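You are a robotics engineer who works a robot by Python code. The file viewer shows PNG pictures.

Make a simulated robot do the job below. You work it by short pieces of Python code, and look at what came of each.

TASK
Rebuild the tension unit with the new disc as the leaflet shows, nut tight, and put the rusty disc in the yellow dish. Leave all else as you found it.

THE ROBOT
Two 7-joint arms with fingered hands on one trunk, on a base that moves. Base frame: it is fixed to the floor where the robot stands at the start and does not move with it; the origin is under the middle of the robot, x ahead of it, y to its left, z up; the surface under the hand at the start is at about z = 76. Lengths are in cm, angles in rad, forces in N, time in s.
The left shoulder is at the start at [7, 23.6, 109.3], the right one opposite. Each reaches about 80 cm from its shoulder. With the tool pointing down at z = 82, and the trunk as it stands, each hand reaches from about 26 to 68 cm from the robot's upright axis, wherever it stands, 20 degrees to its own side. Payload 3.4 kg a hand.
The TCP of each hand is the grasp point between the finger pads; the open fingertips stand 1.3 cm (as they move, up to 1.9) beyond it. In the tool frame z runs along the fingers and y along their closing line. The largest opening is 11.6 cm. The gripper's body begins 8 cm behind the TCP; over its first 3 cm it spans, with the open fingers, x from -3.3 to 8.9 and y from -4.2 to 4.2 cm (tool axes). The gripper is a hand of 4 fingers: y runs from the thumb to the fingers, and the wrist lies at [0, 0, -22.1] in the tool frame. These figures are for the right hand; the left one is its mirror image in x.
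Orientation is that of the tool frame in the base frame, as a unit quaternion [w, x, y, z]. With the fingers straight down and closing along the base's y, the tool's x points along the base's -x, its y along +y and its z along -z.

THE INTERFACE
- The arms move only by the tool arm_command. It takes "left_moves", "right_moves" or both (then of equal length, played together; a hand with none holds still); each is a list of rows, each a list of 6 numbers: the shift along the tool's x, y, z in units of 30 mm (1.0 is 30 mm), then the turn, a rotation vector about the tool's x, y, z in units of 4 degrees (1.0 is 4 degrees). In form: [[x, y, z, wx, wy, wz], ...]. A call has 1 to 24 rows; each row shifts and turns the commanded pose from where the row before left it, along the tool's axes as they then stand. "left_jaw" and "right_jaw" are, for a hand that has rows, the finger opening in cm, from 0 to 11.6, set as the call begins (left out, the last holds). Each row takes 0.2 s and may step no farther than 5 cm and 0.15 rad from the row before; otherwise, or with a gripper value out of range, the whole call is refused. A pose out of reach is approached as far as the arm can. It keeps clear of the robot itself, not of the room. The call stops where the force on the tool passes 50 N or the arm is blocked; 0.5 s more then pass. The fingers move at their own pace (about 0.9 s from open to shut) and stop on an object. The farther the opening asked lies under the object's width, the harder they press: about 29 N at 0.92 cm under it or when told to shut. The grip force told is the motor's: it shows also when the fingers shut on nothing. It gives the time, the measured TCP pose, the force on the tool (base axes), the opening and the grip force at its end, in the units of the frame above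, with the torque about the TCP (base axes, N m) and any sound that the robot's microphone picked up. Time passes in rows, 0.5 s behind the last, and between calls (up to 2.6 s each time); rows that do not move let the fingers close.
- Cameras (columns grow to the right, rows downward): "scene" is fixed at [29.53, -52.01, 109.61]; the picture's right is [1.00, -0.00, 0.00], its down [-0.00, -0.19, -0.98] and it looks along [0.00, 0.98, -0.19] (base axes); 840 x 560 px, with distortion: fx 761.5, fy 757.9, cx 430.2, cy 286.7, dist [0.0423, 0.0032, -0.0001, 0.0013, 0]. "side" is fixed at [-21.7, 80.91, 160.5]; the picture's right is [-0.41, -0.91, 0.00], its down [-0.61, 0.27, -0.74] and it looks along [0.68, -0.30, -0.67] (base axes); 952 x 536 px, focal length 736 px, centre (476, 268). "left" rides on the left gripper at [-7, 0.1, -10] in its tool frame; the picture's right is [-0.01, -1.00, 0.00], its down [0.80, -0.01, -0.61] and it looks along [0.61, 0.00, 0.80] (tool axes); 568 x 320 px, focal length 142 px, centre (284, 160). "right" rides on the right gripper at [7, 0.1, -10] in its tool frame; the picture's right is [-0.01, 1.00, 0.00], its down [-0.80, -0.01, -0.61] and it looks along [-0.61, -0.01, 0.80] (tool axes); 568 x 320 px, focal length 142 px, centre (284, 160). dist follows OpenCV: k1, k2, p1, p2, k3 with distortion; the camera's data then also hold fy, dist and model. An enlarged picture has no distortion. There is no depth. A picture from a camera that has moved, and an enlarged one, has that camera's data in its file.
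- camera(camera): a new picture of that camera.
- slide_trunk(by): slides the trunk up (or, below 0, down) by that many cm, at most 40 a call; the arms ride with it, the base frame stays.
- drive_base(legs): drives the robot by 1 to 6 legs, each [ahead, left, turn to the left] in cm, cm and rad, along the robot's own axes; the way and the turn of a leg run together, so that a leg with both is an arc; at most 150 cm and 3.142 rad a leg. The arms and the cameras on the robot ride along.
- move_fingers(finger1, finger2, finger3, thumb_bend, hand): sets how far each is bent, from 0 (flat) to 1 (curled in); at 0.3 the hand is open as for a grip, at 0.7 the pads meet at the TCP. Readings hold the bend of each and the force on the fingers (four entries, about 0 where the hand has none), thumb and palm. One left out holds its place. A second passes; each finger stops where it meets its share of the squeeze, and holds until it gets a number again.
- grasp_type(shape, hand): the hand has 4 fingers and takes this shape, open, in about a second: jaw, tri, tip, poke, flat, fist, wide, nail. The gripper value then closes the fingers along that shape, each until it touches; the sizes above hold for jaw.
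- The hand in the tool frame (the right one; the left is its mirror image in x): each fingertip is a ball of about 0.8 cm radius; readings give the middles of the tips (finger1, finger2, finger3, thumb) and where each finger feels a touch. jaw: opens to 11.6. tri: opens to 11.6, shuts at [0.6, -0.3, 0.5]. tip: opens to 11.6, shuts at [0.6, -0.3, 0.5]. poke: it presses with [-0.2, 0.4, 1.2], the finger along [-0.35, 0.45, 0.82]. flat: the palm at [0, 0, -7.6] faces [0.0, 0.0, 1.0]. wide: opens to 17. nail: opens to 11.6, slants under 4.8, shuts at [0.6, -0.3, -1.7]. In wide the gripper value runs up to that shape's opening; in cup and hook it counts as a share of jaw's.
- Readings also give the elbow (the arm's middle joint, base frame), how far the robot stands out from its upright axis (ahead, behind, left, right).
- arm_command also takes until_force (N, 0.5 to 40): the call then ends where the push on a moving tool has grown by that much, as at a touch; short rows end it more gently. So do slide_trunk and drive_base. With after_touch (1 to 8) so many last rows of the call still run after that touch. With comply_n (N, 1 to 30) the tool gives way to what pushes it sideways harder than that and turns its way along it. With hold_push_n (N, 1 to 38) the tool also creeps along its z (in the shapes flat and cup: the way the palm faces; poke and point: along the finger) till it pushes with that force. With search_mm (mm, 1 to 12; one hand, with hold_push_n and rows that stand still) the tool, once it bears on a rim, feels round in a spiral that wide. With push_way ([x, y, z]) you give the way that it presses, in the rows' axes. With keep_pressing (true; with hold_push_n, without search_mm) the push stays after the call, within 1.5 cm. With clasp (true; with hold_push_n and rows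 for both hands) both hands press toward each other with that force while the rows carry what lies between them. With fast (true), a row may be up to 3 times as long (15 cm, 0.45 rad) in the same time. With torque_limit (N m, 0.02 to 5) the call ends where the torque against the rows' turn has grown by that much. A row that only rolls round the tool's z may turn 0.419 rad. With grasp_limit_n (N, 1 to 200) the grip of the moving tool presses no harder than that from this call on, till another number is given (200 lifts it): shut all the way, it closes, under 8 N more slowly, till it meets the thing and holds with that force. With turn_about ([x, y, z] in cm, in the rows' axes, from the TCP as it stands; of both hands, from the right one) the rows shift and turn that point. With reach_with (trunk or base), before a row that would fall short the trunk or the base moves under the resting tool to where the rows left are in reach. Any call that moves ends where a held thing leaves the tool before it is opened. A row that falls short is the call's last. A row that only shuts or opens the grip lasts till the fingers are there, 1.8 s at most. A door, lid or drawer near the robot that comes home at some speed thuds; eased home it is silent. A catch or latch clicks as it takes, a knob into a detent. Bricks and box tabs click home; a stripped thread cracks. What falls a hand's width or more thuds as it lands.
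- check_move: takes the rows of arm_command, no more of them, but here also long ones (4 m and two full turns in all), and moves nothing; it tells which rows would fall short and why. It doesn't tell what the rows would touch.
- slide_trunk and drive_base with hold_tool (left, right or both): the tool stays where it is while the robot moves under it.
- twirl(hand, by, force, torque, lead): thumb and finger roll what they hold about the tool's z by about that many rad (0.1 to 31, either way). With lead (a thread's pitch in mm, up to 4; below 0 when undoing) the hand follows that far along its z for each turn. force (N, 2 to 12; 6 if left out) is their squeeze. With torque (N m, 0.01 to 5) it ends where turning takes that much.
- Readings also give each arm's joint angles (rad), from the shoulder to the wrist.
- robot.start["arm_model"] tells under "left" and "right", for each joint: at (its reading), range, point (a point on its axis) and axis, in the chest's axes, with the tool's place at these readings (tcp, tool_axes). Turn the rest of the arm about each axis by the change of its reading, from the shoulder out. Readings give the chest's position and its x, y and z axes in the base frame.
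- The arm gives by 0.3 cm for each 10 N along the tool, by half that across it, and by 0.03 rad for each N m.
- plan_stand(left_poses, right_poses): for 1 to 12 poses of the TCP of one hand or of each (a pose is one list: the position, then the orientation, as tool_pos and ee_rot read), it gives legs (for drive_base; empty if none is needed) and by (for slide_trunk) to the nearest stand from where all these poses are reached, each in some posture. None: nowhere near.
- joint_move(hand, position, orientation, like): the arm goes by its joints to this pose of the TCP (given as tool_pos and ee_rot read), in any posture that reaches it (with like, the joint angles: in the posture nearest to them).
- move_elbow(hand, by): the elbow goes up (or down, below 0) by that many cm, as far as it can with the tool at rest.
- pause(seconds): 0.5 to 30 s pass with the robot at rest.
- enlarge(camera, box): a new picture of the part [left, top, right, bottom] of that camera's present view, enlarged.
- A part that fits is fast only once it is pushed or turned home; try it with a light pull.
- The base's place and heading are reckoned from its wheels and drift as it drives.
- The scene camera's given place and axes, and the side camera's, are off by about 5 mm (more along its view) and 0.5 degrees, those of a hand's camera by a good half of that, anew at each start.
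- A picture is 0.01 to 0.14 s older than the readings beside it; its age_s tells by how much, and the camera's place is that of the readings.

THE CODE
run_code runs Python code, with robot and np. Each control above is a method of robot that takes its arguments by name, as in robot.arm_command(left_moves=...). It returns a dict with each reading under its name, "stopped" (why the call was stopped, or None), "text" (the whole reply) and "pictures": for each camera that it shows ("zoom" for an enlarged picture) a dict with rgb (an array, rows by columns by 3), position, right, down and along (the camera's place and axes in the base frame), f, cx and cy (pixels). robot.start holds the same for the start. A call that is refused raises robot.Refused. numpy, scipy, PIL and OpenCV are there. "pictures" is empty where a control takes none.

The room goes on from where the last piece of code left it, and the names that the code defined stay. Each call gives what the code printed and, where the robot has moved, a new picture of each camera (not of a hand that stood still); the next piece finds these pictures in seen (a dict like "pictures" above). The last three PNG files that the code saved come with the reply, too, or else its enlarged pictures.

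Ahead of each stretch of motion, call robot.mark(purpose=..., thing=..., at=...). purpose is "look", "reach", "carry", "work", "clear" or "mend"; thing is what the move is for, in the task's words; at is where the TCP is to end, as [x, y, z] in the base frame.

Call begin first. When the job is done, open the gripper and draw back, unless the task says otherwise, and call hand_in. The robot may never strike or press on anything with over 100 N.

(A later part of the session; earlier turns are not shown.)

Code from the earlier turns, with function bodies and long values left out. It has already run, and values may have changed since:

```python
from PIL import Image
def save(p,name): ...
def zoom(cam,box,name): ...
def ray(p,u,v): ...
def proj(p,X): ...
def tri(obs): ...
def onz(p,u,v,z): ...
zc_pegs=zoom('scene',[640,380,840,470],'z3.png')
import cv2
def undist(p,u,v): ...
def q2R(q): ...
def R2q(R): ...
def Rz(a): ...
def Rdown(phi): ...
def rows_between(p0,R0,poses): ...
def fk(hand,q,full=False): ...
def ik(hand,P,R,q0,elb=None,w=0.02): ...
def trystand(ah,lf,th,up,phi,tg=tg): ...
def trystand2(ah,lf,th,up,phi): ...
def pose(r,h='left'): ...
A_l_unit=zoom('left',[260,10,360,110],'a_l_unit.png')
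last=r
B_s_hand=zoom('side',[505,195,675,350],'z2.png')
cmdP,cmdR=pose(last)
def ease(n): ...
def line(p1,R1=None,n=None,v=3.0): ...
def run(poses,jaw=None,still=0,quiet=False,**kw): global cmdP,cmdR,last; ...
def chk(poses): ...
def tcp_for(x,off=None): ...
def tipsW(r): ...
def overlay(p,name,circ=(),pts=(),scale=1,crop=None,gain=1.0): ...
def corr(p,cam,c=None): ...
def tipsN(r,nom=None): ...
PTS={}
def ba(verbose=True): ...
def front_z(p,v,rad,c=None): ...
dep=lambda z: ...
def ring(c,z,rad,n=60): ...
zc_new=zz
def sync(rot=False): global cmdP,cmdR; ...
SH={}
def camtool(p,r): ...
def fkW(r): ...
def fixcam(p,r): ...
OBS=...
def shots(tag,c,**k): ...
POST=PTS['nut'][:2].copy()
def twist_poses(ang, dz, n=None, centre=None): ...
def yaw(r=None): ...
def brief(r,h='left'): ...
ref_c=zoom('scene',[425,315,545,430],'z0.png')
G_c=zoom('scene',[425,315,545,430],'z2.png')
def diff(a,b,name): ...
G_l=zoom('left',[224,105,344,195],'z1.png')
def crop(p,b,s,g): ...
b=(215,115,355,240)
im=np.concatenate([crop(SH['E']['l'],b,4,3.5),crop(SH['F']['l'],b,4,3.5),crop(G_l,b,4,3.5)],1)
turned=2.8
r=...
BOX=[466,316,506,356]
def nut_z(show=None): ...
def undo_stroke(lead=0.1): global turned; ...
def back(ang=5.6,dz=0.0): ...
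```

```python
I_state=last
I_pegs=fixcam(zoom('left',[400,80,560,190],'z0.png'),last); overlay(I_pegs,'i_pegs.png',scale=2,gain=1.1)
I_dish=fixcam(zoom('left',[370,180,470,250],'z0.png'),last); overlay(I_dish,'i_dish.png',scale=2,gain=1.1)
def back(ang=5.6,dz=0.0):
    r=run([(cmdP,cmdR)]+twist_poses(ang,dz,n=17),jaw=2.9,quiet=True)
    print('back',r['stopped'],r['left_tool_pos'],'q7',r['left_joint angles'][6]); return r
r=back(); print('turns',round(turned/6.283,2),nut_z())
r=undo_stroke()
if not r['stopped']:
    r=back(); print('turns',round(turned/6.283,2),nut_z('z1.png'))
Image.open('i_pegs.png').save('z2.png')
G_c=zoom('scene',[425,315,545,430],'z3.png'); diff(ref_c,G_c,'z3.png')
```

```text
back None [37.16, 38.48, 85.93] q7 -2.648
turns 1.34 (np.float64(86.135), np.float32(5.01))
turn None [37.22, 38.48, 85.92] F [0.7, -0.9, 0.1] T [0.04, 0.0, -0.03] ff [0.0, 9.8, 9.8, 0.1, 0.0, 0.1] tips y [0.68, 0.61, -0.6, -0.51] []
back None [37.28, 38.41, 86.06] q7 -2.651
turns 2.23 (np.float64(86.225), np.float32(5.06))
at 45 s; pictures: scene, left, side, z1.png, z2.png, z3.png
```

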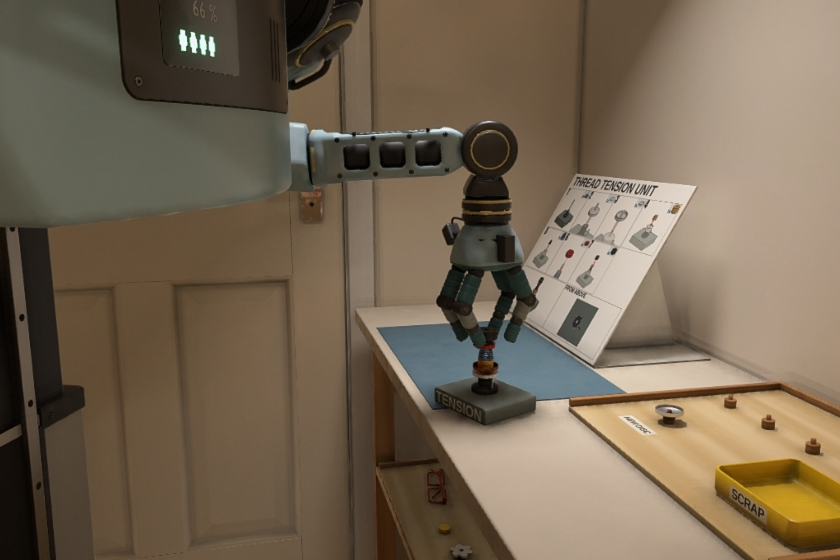

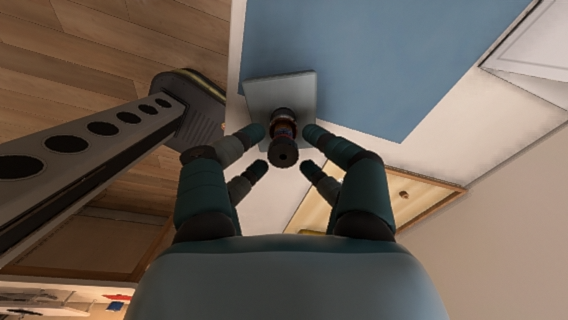

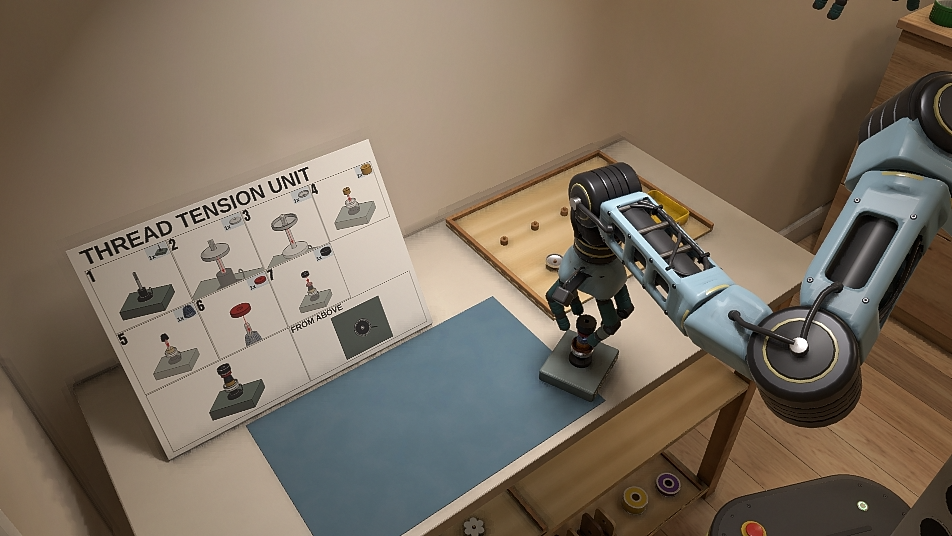

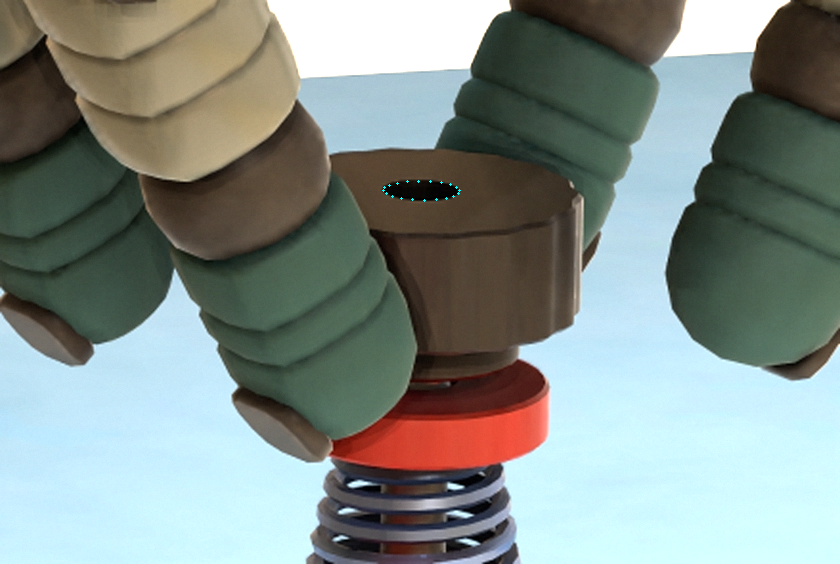

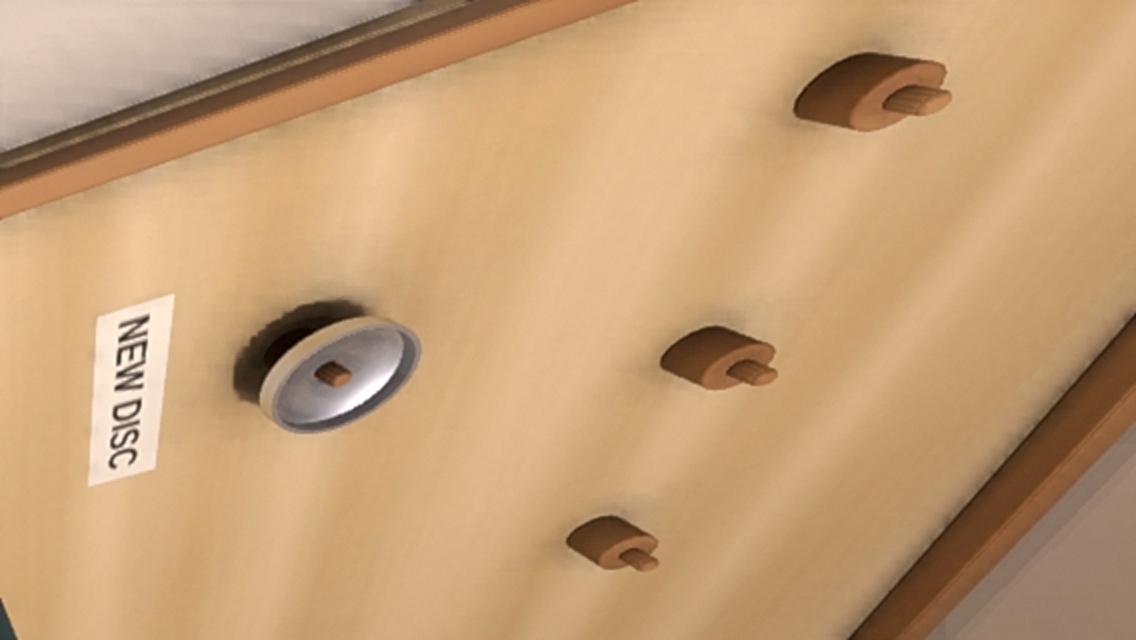

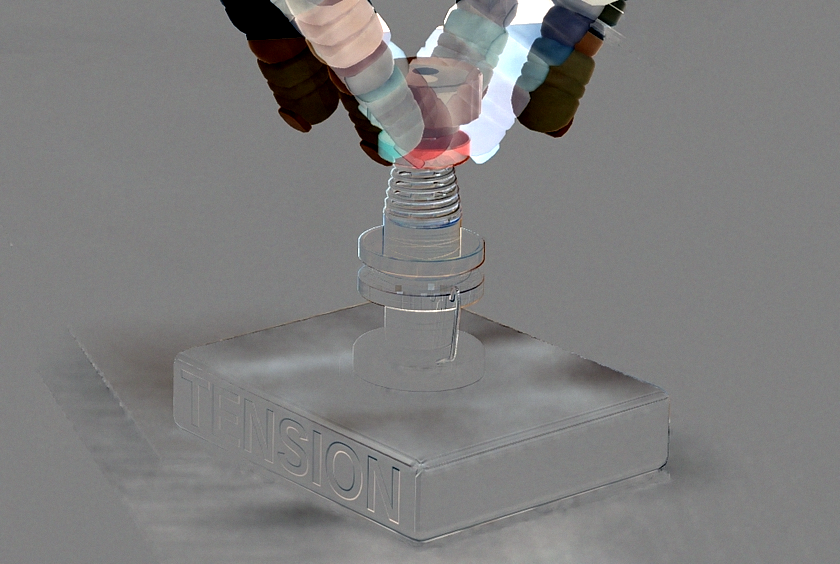

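```python
zprev=86.225
for i in range(4):
    r=undo_stroke()
    if r['stopped']: break
    r=back()
    z,s=nut_z('z1.png'); print('turns',round(turned/6.283,2),z,s)
    if r['stopped'] or abs(z-zprev-0.089)>0.03: break
    zprev=z
J_l=fixcam(zoom('left',[254,130,314,175],'z0.png'),last); overlay(J_l,'z2.png',scale=2,gain=3)
G_c=zoom('scene',[425,315,545,430],'z3.png'); diff(ref_c,G_c,'z3.png')
```

```text
turn None [37.28, 38.41, 86.09] F [-0.4, -1.0, -0.3] T [0.03, 0.03, -0.03] ff [12.2, 9.4, 10.0, 0.0, 0.0, 0.0] tips y [0.55, 0.78, -0.63, -0.48] []
back None [37.33, 38.39, 86.06] q7 -2.632
turns 3.12 86.305 5.07
turn None [37.31, 38.44, 86.1] F [-0.6, 0.0, -1.2] T [0.04, 0.01, -0.01] ff [10.9, 8.4, 9.0, 0.0, 0.1, 0.0] tips y [0.61, 0.61, -0.6, -0.59] []
back None [37.25, 38.42, 86.23] q7 -2.639
turns 4.01 86.395 4.96
turn None [37.3, 38.66, 86.35] F [0.9, -0.3, 0.7] T [-0.01, -0.03, -0.05] ff [0.1, 7.6, 9.3, 0.1, 0.1, 0.0] tips y [0.71, 0.82, -0.45, -0.45] []
back None [37.29, 38.69, 86.32] q7 -2.649
turns 4.9 86.405 5.0
at 78 s; pictures: scene, left, side, z0.png, z2.png, z3.png
```

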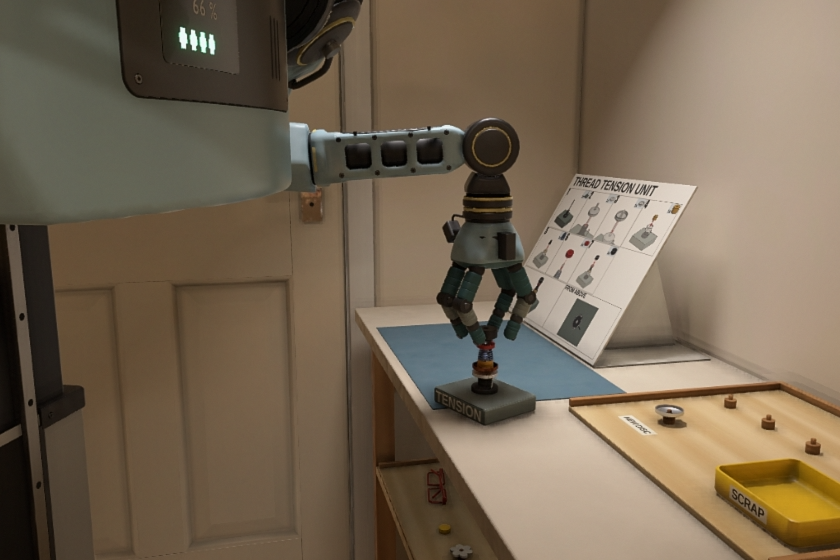

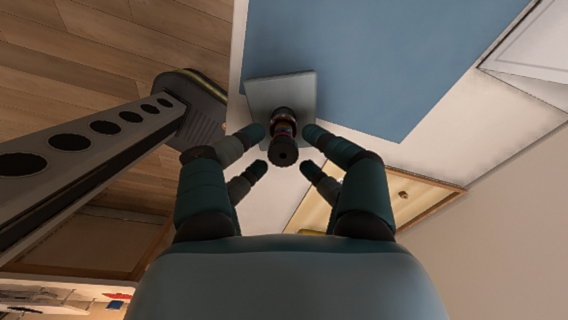

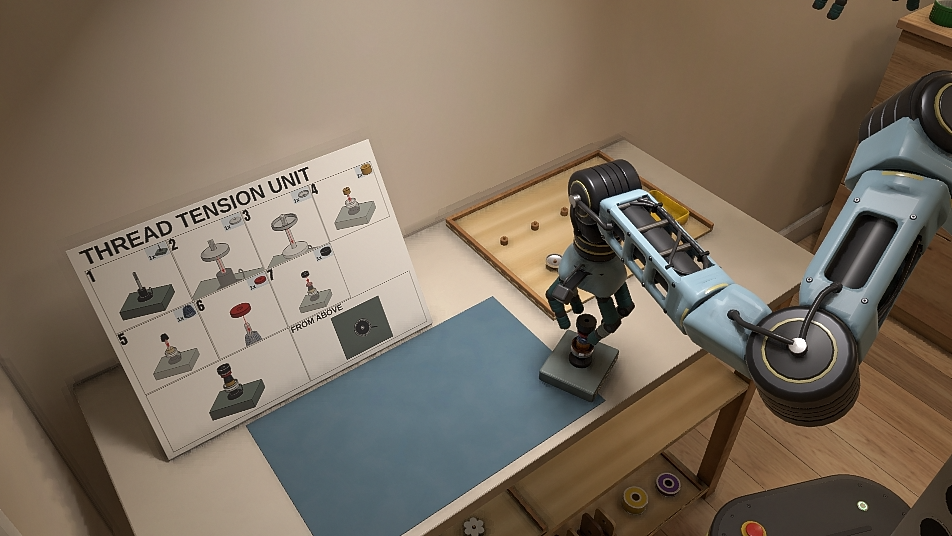

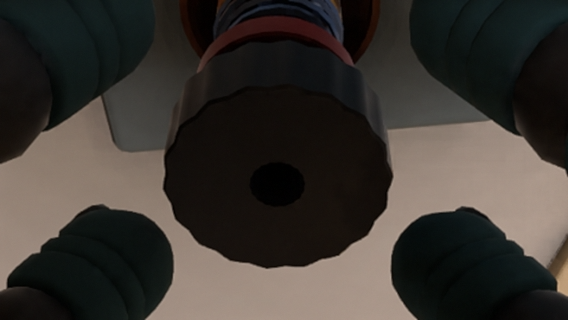

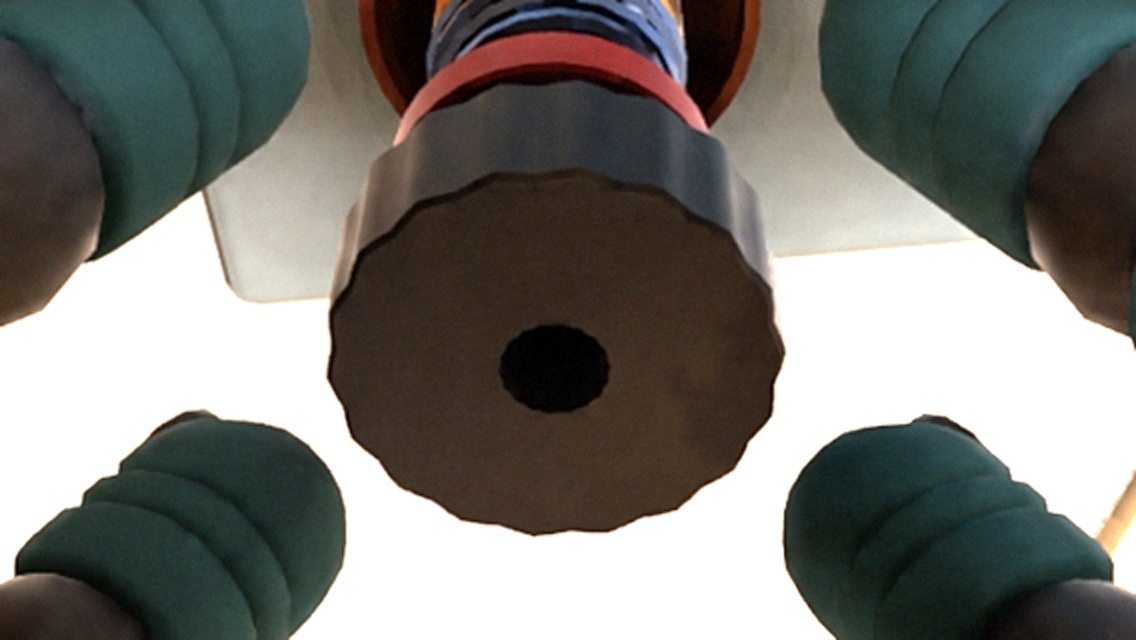

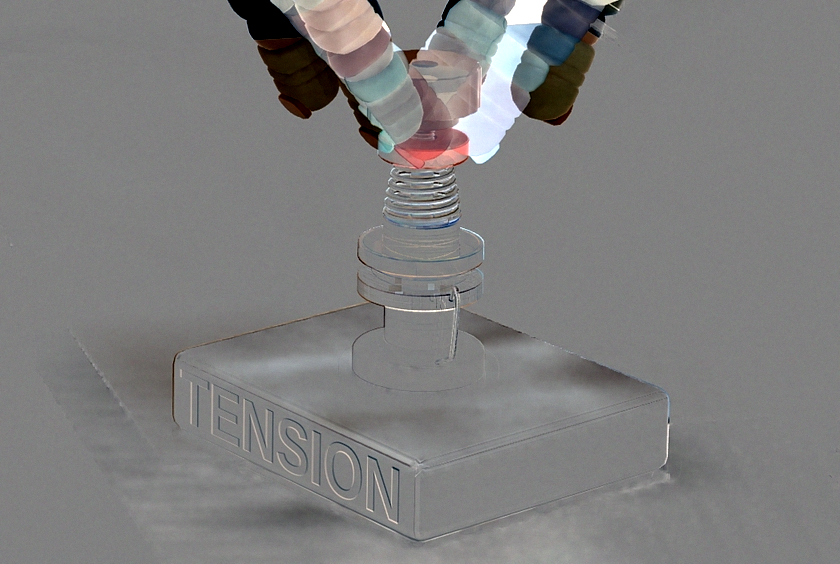

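```python
J=shots('J',[POST[0],POST[1],85],lbox=(224,105,344,195))
OBS+=[('left',I_pegs,'peg1',940/2,99/2,1.2),('left',I_pegs,'peg2',769/2,376/2,1.2),('left',I_pegs,'peg3',652/2,564/2,1.2),('left',I_pegs,'pegN',341/2,380/2,1.2),('scene',zc_new,'pegN',397,211,4)]
OBS+=[('left',J_l,'nutJ',554/2,368/2,1.5)]
s1=zoom('side',[490,195,600,280],'z3.png'); overlay(s1,'z3.png',gain=1.2)
Image.open('z2.png').save('z1.png'); overlay(J['s'],'z2.png',gain=1.5)
```

```text
at 78 s; pictures: z3.png, z1.png, z2.png
```

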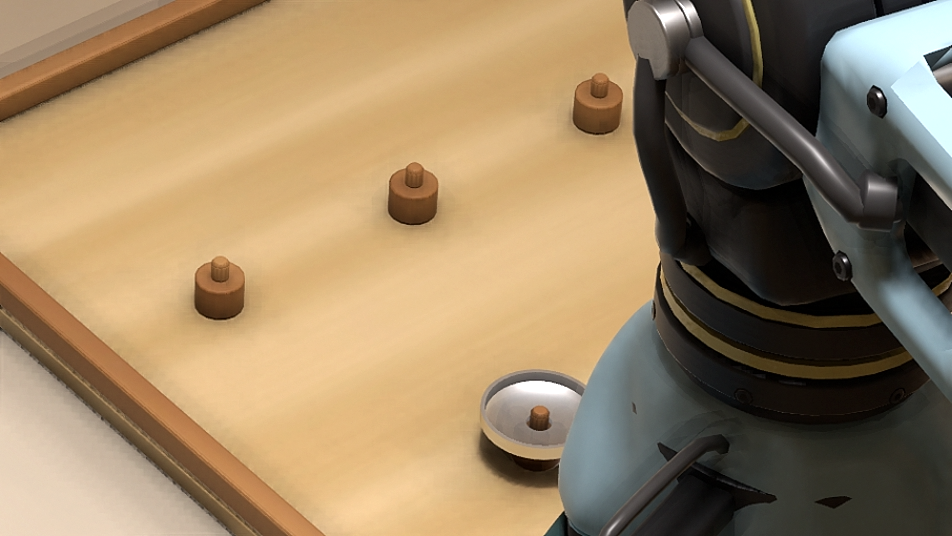

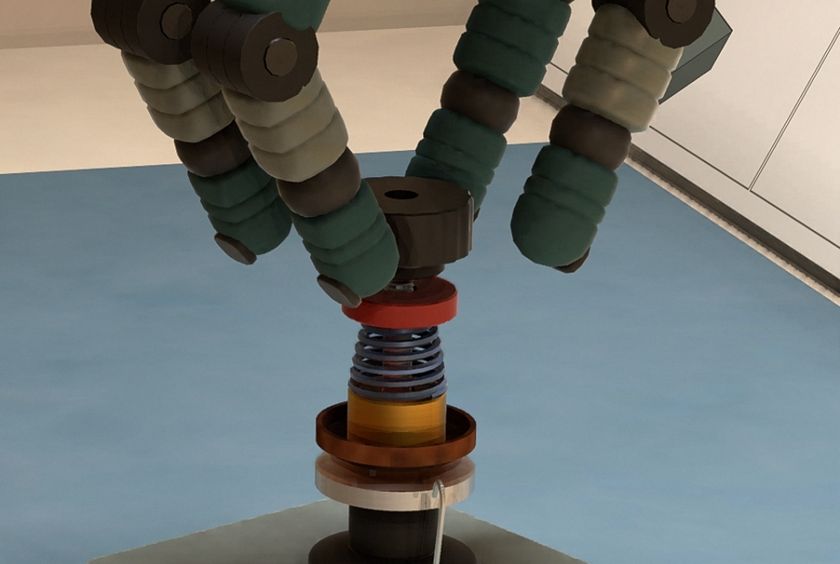

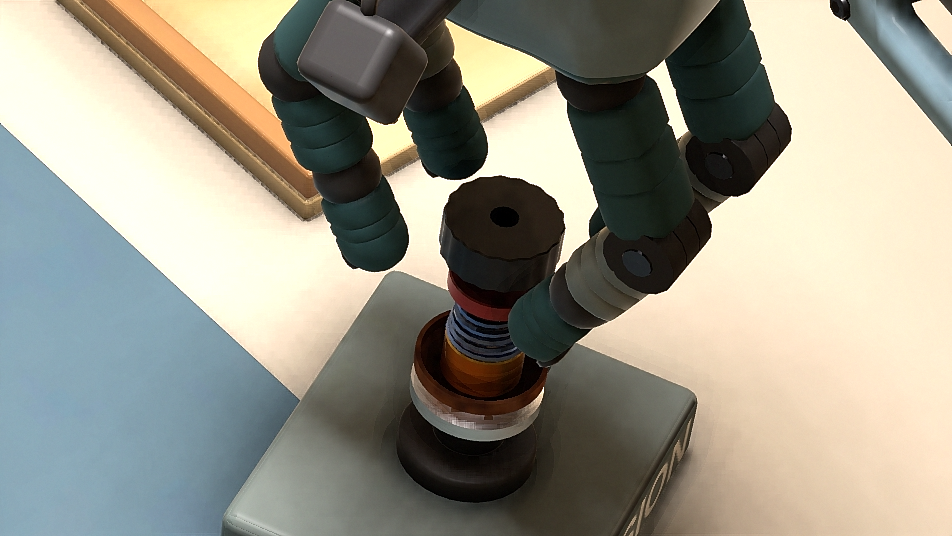

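```python
OBS=[o for o in OBS if not(o[1] is B_s_hand and isinstance(o[2],str) and o[2].startswith('peg'))]
OBS+=[('side',s1,'peg1',220.3,260,1.5),('side',s1,'peg2',415,166.5,1.5),('side',s1,'peg3',600,77,1.5),('side',s1,'pegN',540,410,1.5)]
OBS+=[('scene',J['c'],'nutJ',401,194,1.5),('side',J['s'],'nutJ',504.5,216,1.5)]
ba()
p,R=pose(last); print('nut in tool',R.T@(PTS['nutJ']-p))
cp=corr(zc_pegs,'scene')
for n,vs in [('peg2',(262,302)),('peg3',(364,407))]:
    print(n,[round(front_z(cp,v,0.7,PTS[n][:2]),2) for v in vs])
cn=corr(zc_new,'scene'); print('new: rim top, rim bot, peg foot',front_z(cn,278,1.59,PTS['pegN'][:2]),front_z(cn,328,1.59,PTS['pegN'][:2]),front_z(cn,444,0.7,PTS['pegN'][:2]))
```

```text
scene [ 0.211 -0.122 -0.1   -0.006  0.002  0.004]
side [ 0.186 -0.015  0.367 -0.004 -0.006 -0.006]
left [ 0.037  0.005 -0.183  0.004 -0.001  0.   ]
cF [37.576 44.913 78.229] [0.077 0.085 0.171]
cR [43.244 37.196 78.067] [0.061 0.075 0.117]
mat [30.624 37.99  76.018] [0.034 0.038 0.072]
nut [37.233 38.406 85.976] [0.017 0.025 0.033]
nutJ [37.24  38.54  86.363] [0.022 0.031 0.036]
peg1 [66.994 36.881 78.25 ] [0.119 0.089 0.092]
peg2 [68.544 30.077 78.278] [0.121 0.099 0.094]
peg3 [70.114 23.289 78.286] [0.129 0.113 0.1  ]
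pegN [57.935 31.69  78.29 ] [0.077 0.074 0.075]
trayc [47.445 37.365 76.5  ] [0.089 0.088 0.141]
[('left', 'nut', [1.7, -0.8]), ('left', 'nut', [-0.3, 1.6]), ('left', 'mat', [-0.9, 1.7]), ('side', 'nutJ', [-3.0, 1.0])]
nut in tool [ 0.106  0.118 -0.043]
peg2 [77.82, 76.7]
peg3 [77.81, 76.69]
new: rim top, rim bot, peg foot 78.34225362768069 77.95689401821232 76.7251142025953
at 78 s; pictures: none, as the robot has not moved
```

```python
sync(True)
Rn=Rdown(yaw())
robot.mark(purpose="reach",thing="nut",at=[37.23,38.52,86.42])
r=run(line([37.23,38.52,86.42],Rn,n=2),jaw=0,still=4,grasp_limit_n=10)
robot.mark(purpose="carry",thing="nut, to the tray",at=[54.5,21.0,78.2])
r=run(line(cmdP+[0,0,2.0],n=6),until_force=6)
K=shots('K',[POST[0],POST[1],86],lbox=(224,105,344,195))
```

```text
t 79.3 stop None | P [37.15 38.31 86.56] cmd-P [ 0.08  0.21 -0.14] yaw -150.5 rot err [-0.001 -0.002  0.   ] zax [ 0.002 -0.001] F [-0.21, 0.4, 0.15] T [0.02, 0.01, -0.02] w 0.39 gf 7.4
   tips [[-1.88, 0.74, 0.42], [1.9, 0.82, 0.42], [1.95, -0.91, 0.43], [-1.8, -0.92, 0.38]] ff [2.9, 2.1, 2.9, 0.1, 1.9, 0.0] touch [[-1.23, 0.39, 0.5], [1.14, 0.65, 0.38], [1.28, -0.58, 0.41], [-1.19, -0.69, 0.4]] 
   q [-0.937, 0.658, 0.906, 2.14, 1.035, -1.641, -2.644] chest z 121.39
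t 81.2 stop None | P [37.15 38.34 88.49] cmd-P [ 0.08  0.18 -0.07] yaw -150.5 rot err [-0.003 -0.001  0.   ] zax [ 0.001 -0.003] F [0.1, -0.5, -0.3] T [-0.01, 0.0, -0.02] w 0.14 gf 9.9
   tips [[-1.83, 0.59, 0.36], [1.95, 0.53, 0.29], [1.93, -0.5, 0.42], [-1.88, -0.58, 0.3]] ff [0.0, 0.0, 0.0, 0.0, 0.0, 0.0] touch None 
   q [-0.941, 0.665, 0.96, 2.169, 1.07, -1.693, -2.634] chest z 121.39
at 81 s; pictures: scene, left, side, z1.png, z2.png, z3.png
```

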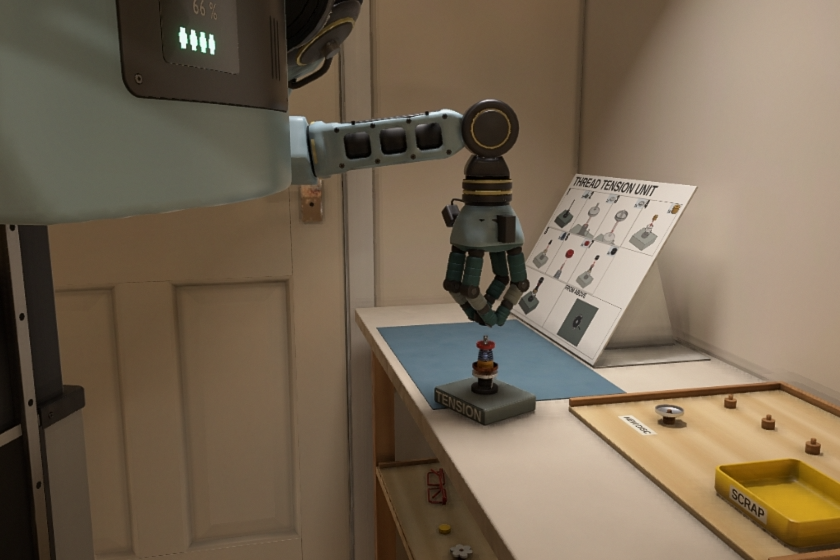

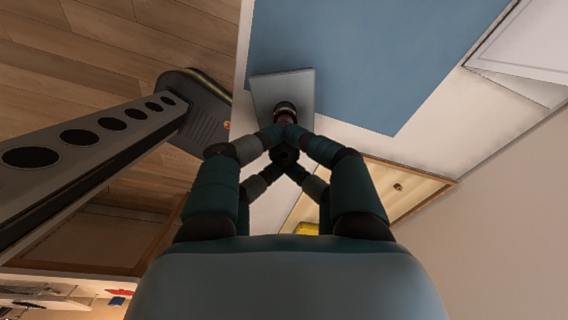

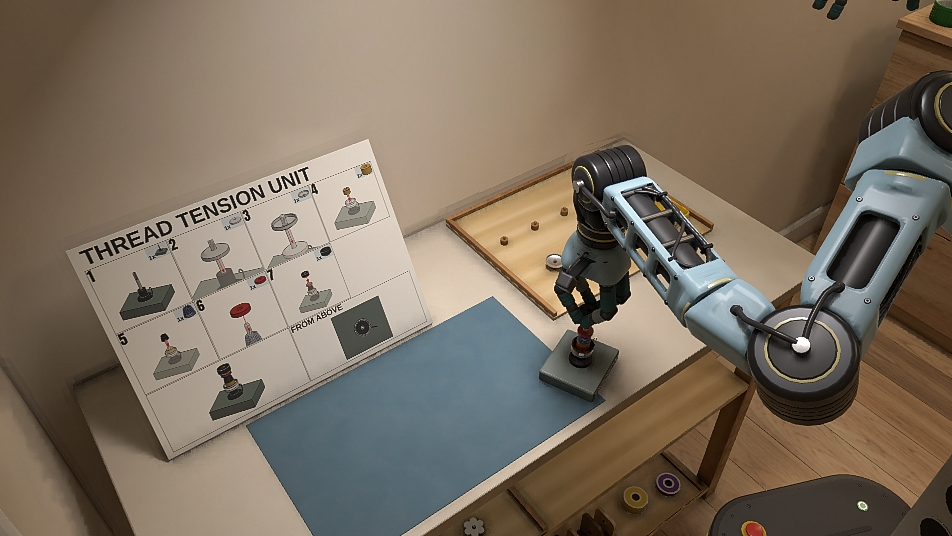

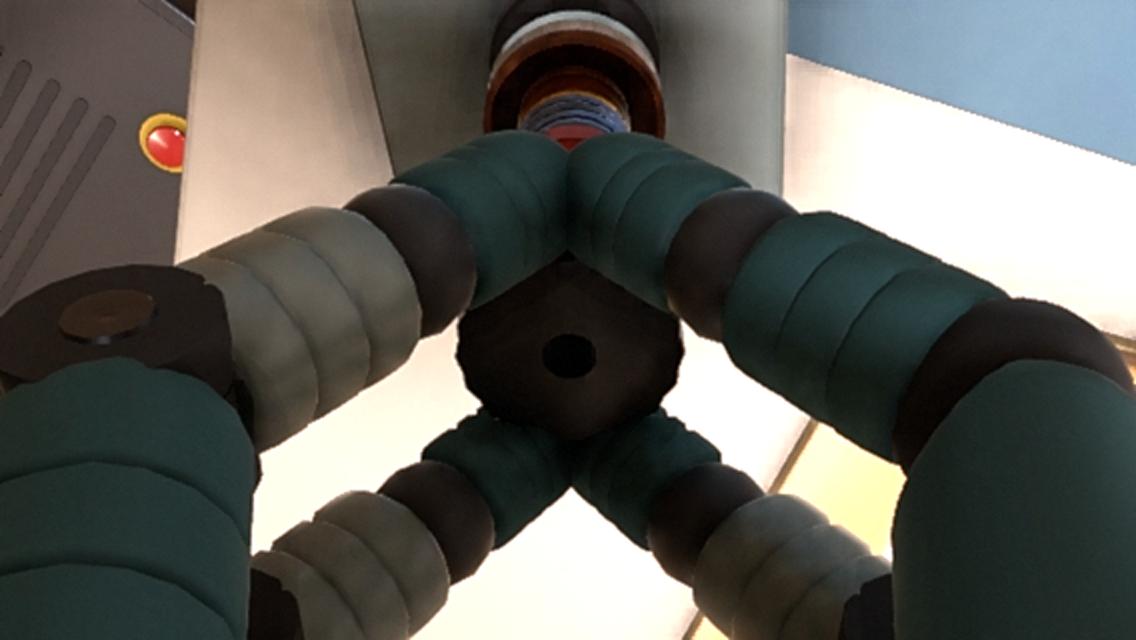

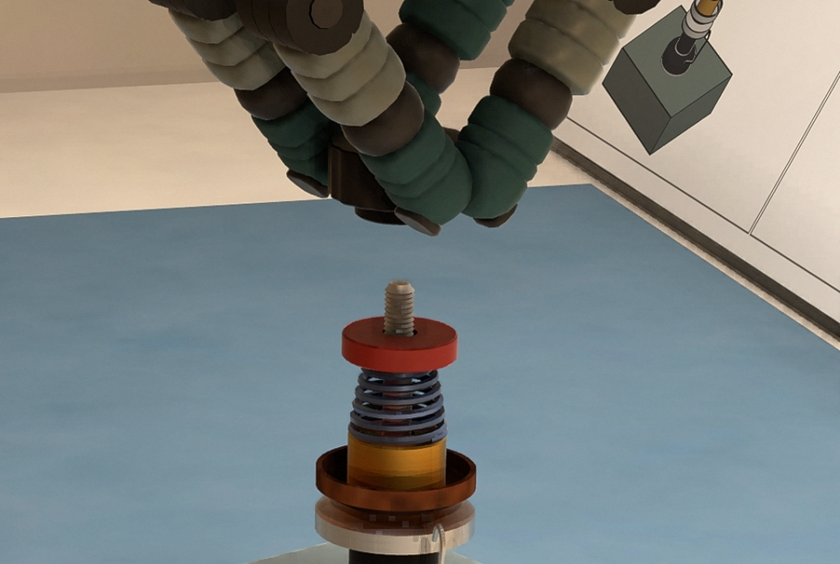

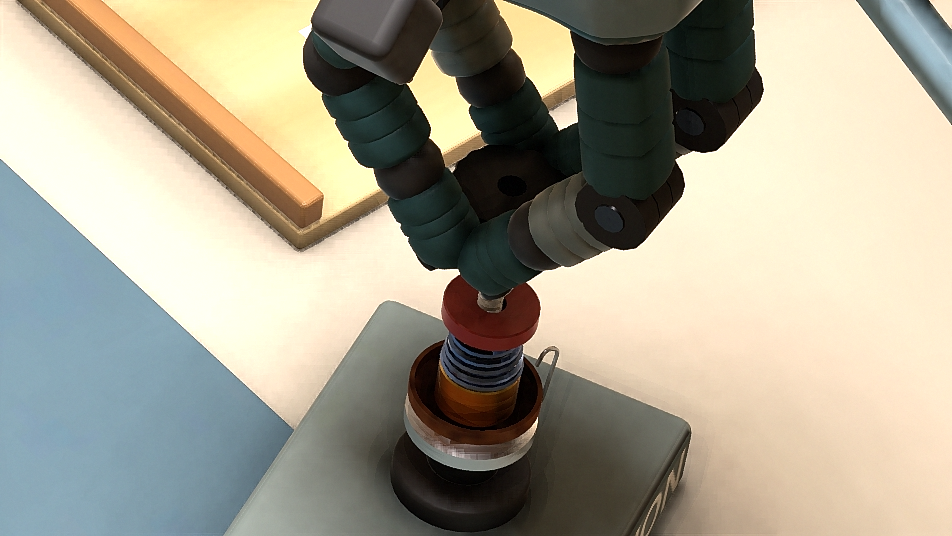

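```python
def arc(p1,h0,h1,yaw1=None,n=None,v=2.6,yaw0=None):
    p0=cmdP.copy();p1=np.array(p1,float)
    c1=p0+[0,0,h0];c2=p1+[0,0,h1]
    t=np.linspace(0,1,400)[:,None]
    B=(1-t)**3*p0+3*t*(1-t)**2*c1+3*t*t*(1-t)*c2+t**3*p1
    L=np.r_[0,np.cumsum(np.linalg.norm(np.diff(B,axis=0),axis=1))]
    y0=np.degrees(np.arctan2(cmdR[1,1],cmdR[0,1])) if yaw0 is None else yaw0
    dy=0 if yaw1 is None else yaw1-y0
    if n is None: n=int(max(4,np.ceil(L[-1]/v),np.ceil(abs(np.radians(dy))/0.22)))
    tt=np.arange(1,n+1)/n; s=0.2*tt+0.8*(1-np.cos(np.pi*tt))/2
    out=[]
    for k in s:
        P=np.array([np.interp(k*L[-1],L,B[:,i]) for i in range(3)])
        out.append((P,Rz(np.radians(dy)*k)@cmdR))
    return out
def show(ps): print(np.round([p for p,_ in ps],1).tolist())
# keep the commanded pose as an estimate of the true command: halfway between my aim and the reading
cmdP=np.array([37.16,38.36,88.45]); 
NUTXY=np.array([56.5,21.5])
ps=arc([NUTXY[0],NUTXY[1],79.4],2,7,yaw1=10); show(ps); chk(ps)
try:
    r=run(ps)
except robot.Refused as e:
    print('refused',e); r=run(arc([NUTXY[0],NUTXY[1],79.4],2,7,yaw1=10,n=24)) if False else None
if r is not None:
    L_=shots('L',[NUTXY[0],NUTXY[1],78],lbox=(204,85,364,205))
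```

```text
[[37.6, 38.0, 88.9], [38.7, 37.0, 89.0], [40.2, 35.7, 88.9], [42.1, 34.0, 88.6], [44.3, 32.1, 88.1], [46.6, 30.1, 87.4], [49.0, 28.1, 86.5], [51.2, 26.1, 85.4], [53.2, 24.4, 84.2], [54.8, 22.9, 82.9], [55.9, 22.0, 81.5], [56.4, 21.6, 80.2], [56.5, 21.5, 79.4]]
every row is in reach
refused row 3 steps farther than a row can; nothing moved
at 81 s; pictures: scene, side
```

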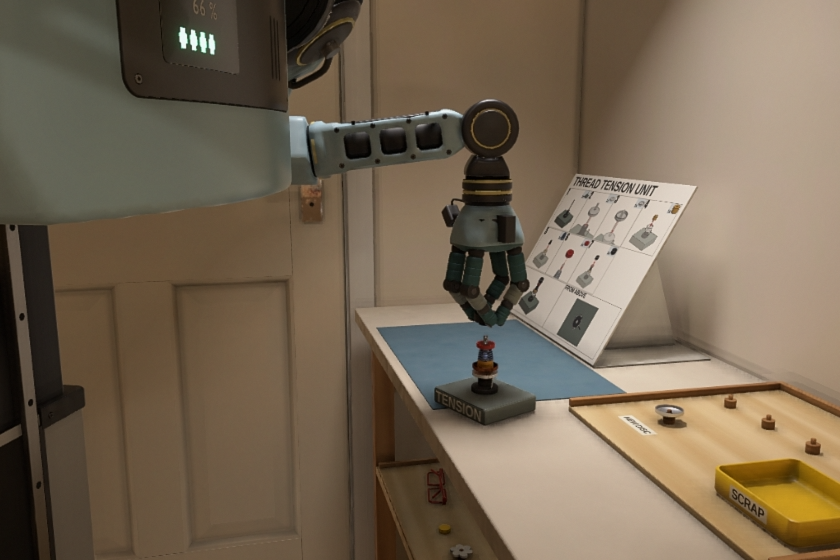

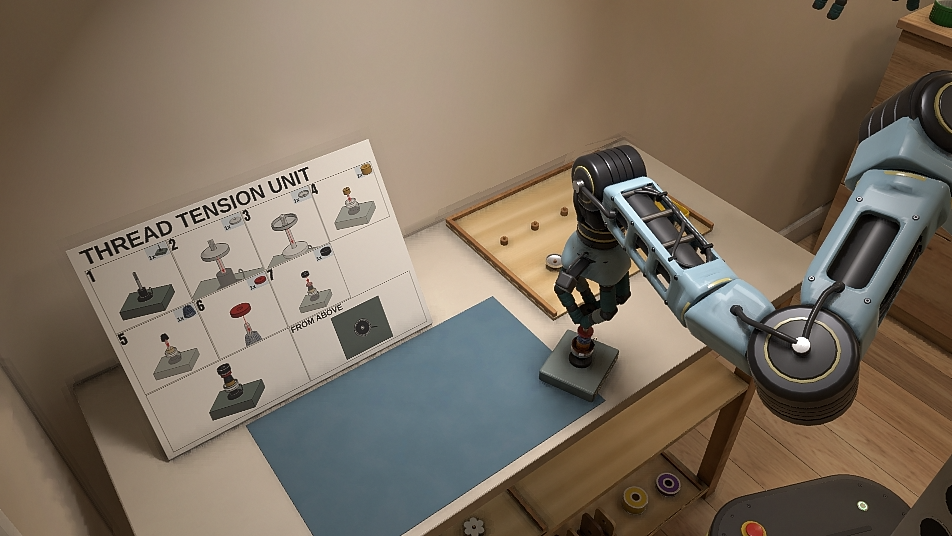

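```python
def arc(p1,h0,h1,yaw1=None,n=None,v=2.6,yaw0=None):
    p0=cmdP.copy();p1=np.array(p1,float)
    c1=p0+[0,0,h0];c2=p1+[0,0,h1]
    t=np.linspace(0,1,400)[:,None]
    B=(1-t)**3*p0+3*t*(1-t)**2*c1+3*t*t*(1-t)*c2+t**3*p1
    L=np.r_[0,np.cumsum(np.linalg.norm(np.diff(B,axis=0),axis=1))]
    y0=np.degrees(np.arctan2(cmdR[1,1],cmdR[0,1])) if yaw0 is None else yaw0
    dy=0 if yaw1 is None else yaw1-y0
    if n is None: n=int(max(4,np.ceil(L[-1]/v),np.ceil(abs(np.radians(dy))/0.118)))
    tt=np.arange(1,n+1)/n; s=0.2*tt+0.8*(1-np.cos(np.pi*tt))/2; sr=0.6*tt+0.4*(1-np.cos(np.pi*tt))/2
    out=[]
    for k,kr in zip(s,sr):
        P=np.array([np.interp(k*L[-1],L,B[:,i]) for i in range(3)])
        out.append((P,Rz(np.radians(dy)*kr)@cmdR))
    return out
r=run(arc([NUTXY[0],NUTXY[1],79.3],2,7,yaw1=-70))
if r['stopped'] is None:
    r=run(line(cmdP-[0,0,1.15],n=5),until_force=2.5)
L_=shots('L',[NUTXY[0],NUTXY[1],78],lbox=(204,85,364,205))
```

```text
t 84.1 stop None | P [56.51 21.42 79.24] cmd-P [-0.01  0.08  0.06] yaw -70.1 rot err [ 0.003 -0.004 -0.001] zax [0.004 0.003] F [-0.7, 0.0, 0.3] T [-0.02, 0.01, -0.01] w 0.13 gf 9.9
   tips [[-1.83, 0.59, 0.36], [1.95, 0.53, 0.29], [1.93, -0.5, 0.42], [-1.88, -0.58, 0.3]] ff [0.0, 0.0, 0.1, 0.0, 0.0, 0.0] touch None 
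   q [0.129, 0.681, -0.138, 1.665, 0.689, -1.679, -0.88] chest z 121.37
t 85.5 stop None | P [56.53 21.34 78.13] cmd-P [-0.03  0.16  0.02] yaw -70.2 rot err [ 0.003 -0.004 -0.003] zax [0.004 0.003] F [-0.3, 0.7, -0.6] T [0.02, -0.02, -0.01] w 0.13 gf 9.9
   tips [[-1.83, 0.59, 0.36], [1.95, 0.53, 0.29], [1.93, -0.5, 0.42], [-1.88, -0.58, 0.3]] ff [0.0, 0.0, 0.0, 0.0, 0.0, 0.1] touch None 
   q [0.131, 0.67, -0.152, 1.634, 0.679, -1.649, -0.89] chest z 121.37
at 86 s; pictures: scene, left, side, z1.png, z2.png, z3.png
```

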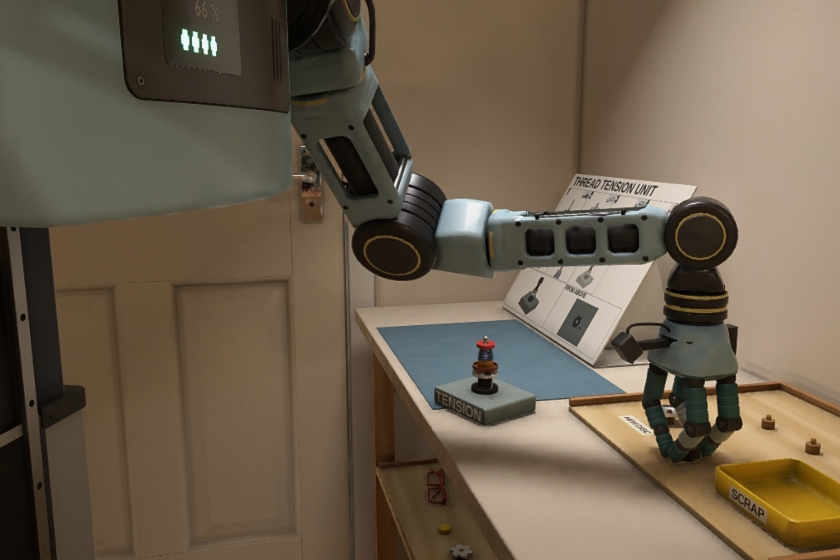

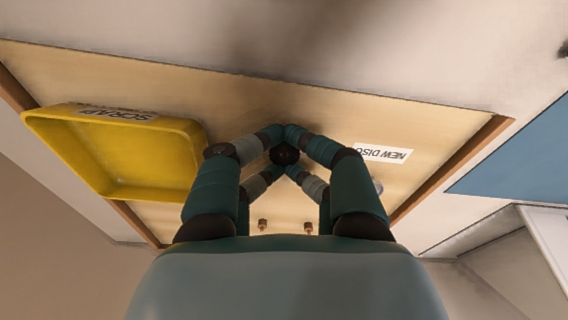

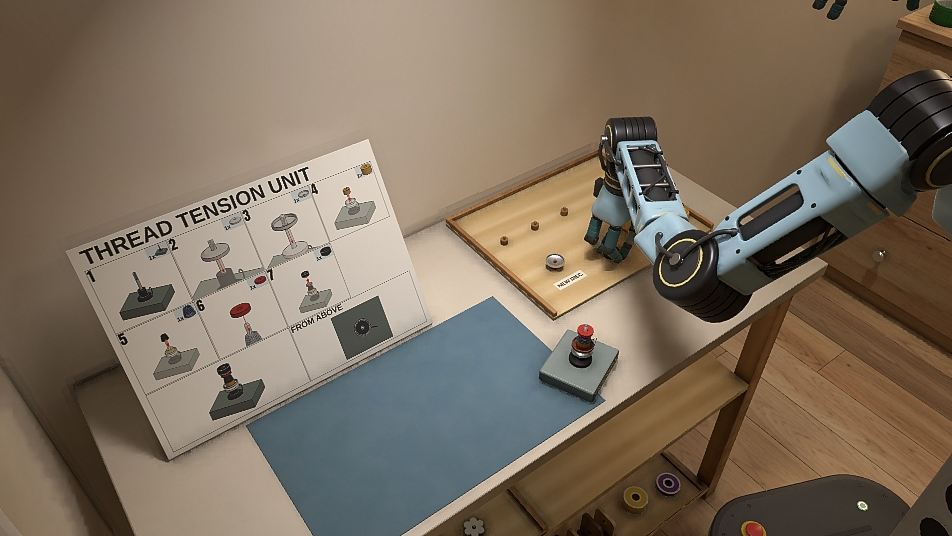

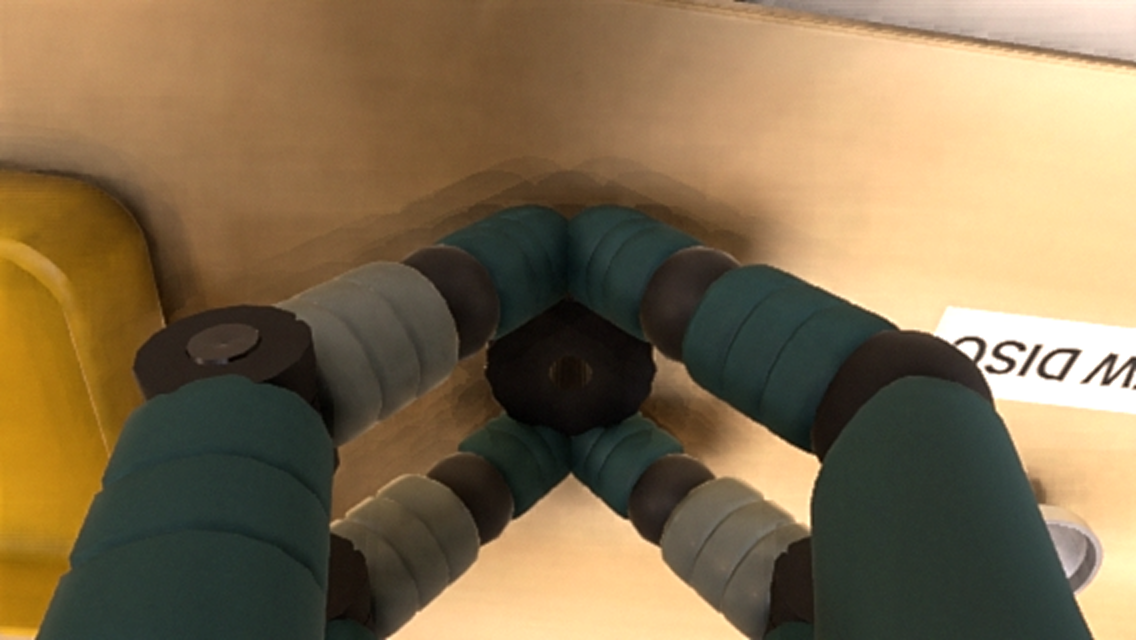

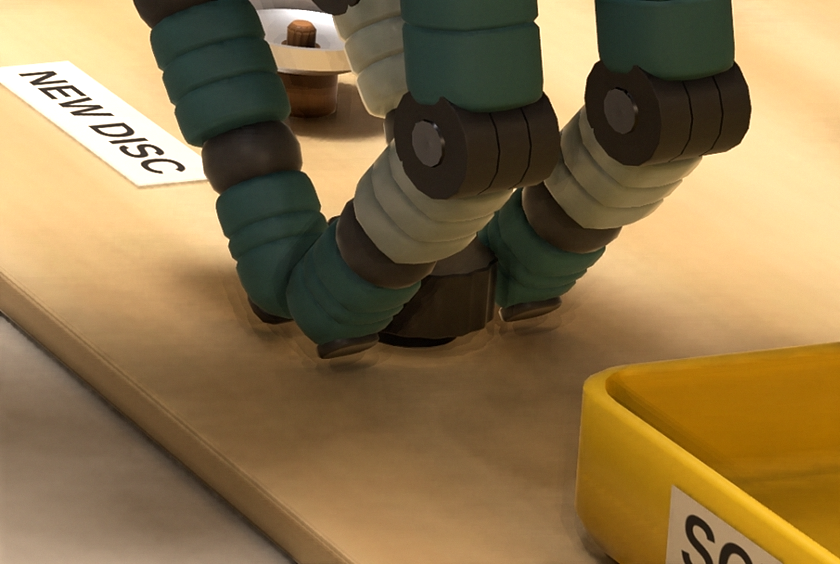

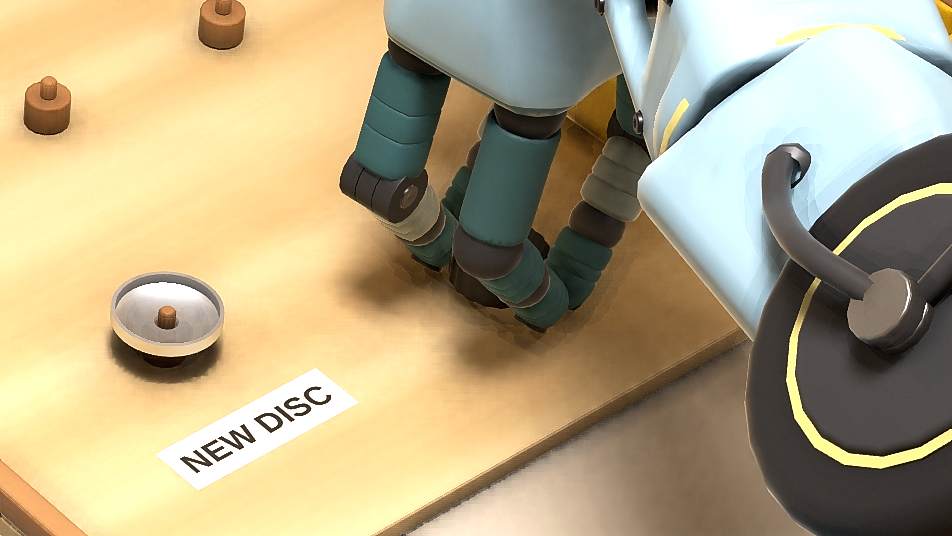

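```python
M0=shots('M0',[POST[0],POST[1],84],lbox=(254,130,314,175))
r=run(line(cmdP-[0,0,0.35],n=4),until_force=2.0)
M=shots('M',[NUTXY[0],NUTXY[1],78],lbox=(254,130,314,175),side=False)
overlay(M0['c'],'z3.png',gain=1.4)
```

```text
t 86.8 stop stopped in row 4 (left hand): the force on the tool changed by as much as was asked; the commanded pose now lies on the row's line, as far along as the tool got | P [56.56 21.43 78.15] cmd-P [-0.06  0.07 -0.35] yaw -70.2 rot err [ 0.003 -0.004 -0.003] zax [0.004 0.003] F [-0.5, 1.2, 0.8] T [0.03, -0.02, 0.0] w 0.13 gf 10.2
   tips [[-1.83, 0.59, 0.36], [1.95, 0.53, 0.29], [1.93, -0.5, 0.42], [-1.88, -0.58, 0.3]] ff [0.1, 0.0, 0.1, 0.1, 0.1, 0.0] touch None 
   q [0.127, 0.672, -0.15, 1.635, 0.679, -1.648, -0.89] chest z 121.36
    ["stopped in row 4 (left hand): the force on the tool changed by as much as was asked; the commanded pose now lies on the row's line, as far along as the tool got"]
at 87 s; pictures: scene, side, z1.png, z2.png, z3.png
```

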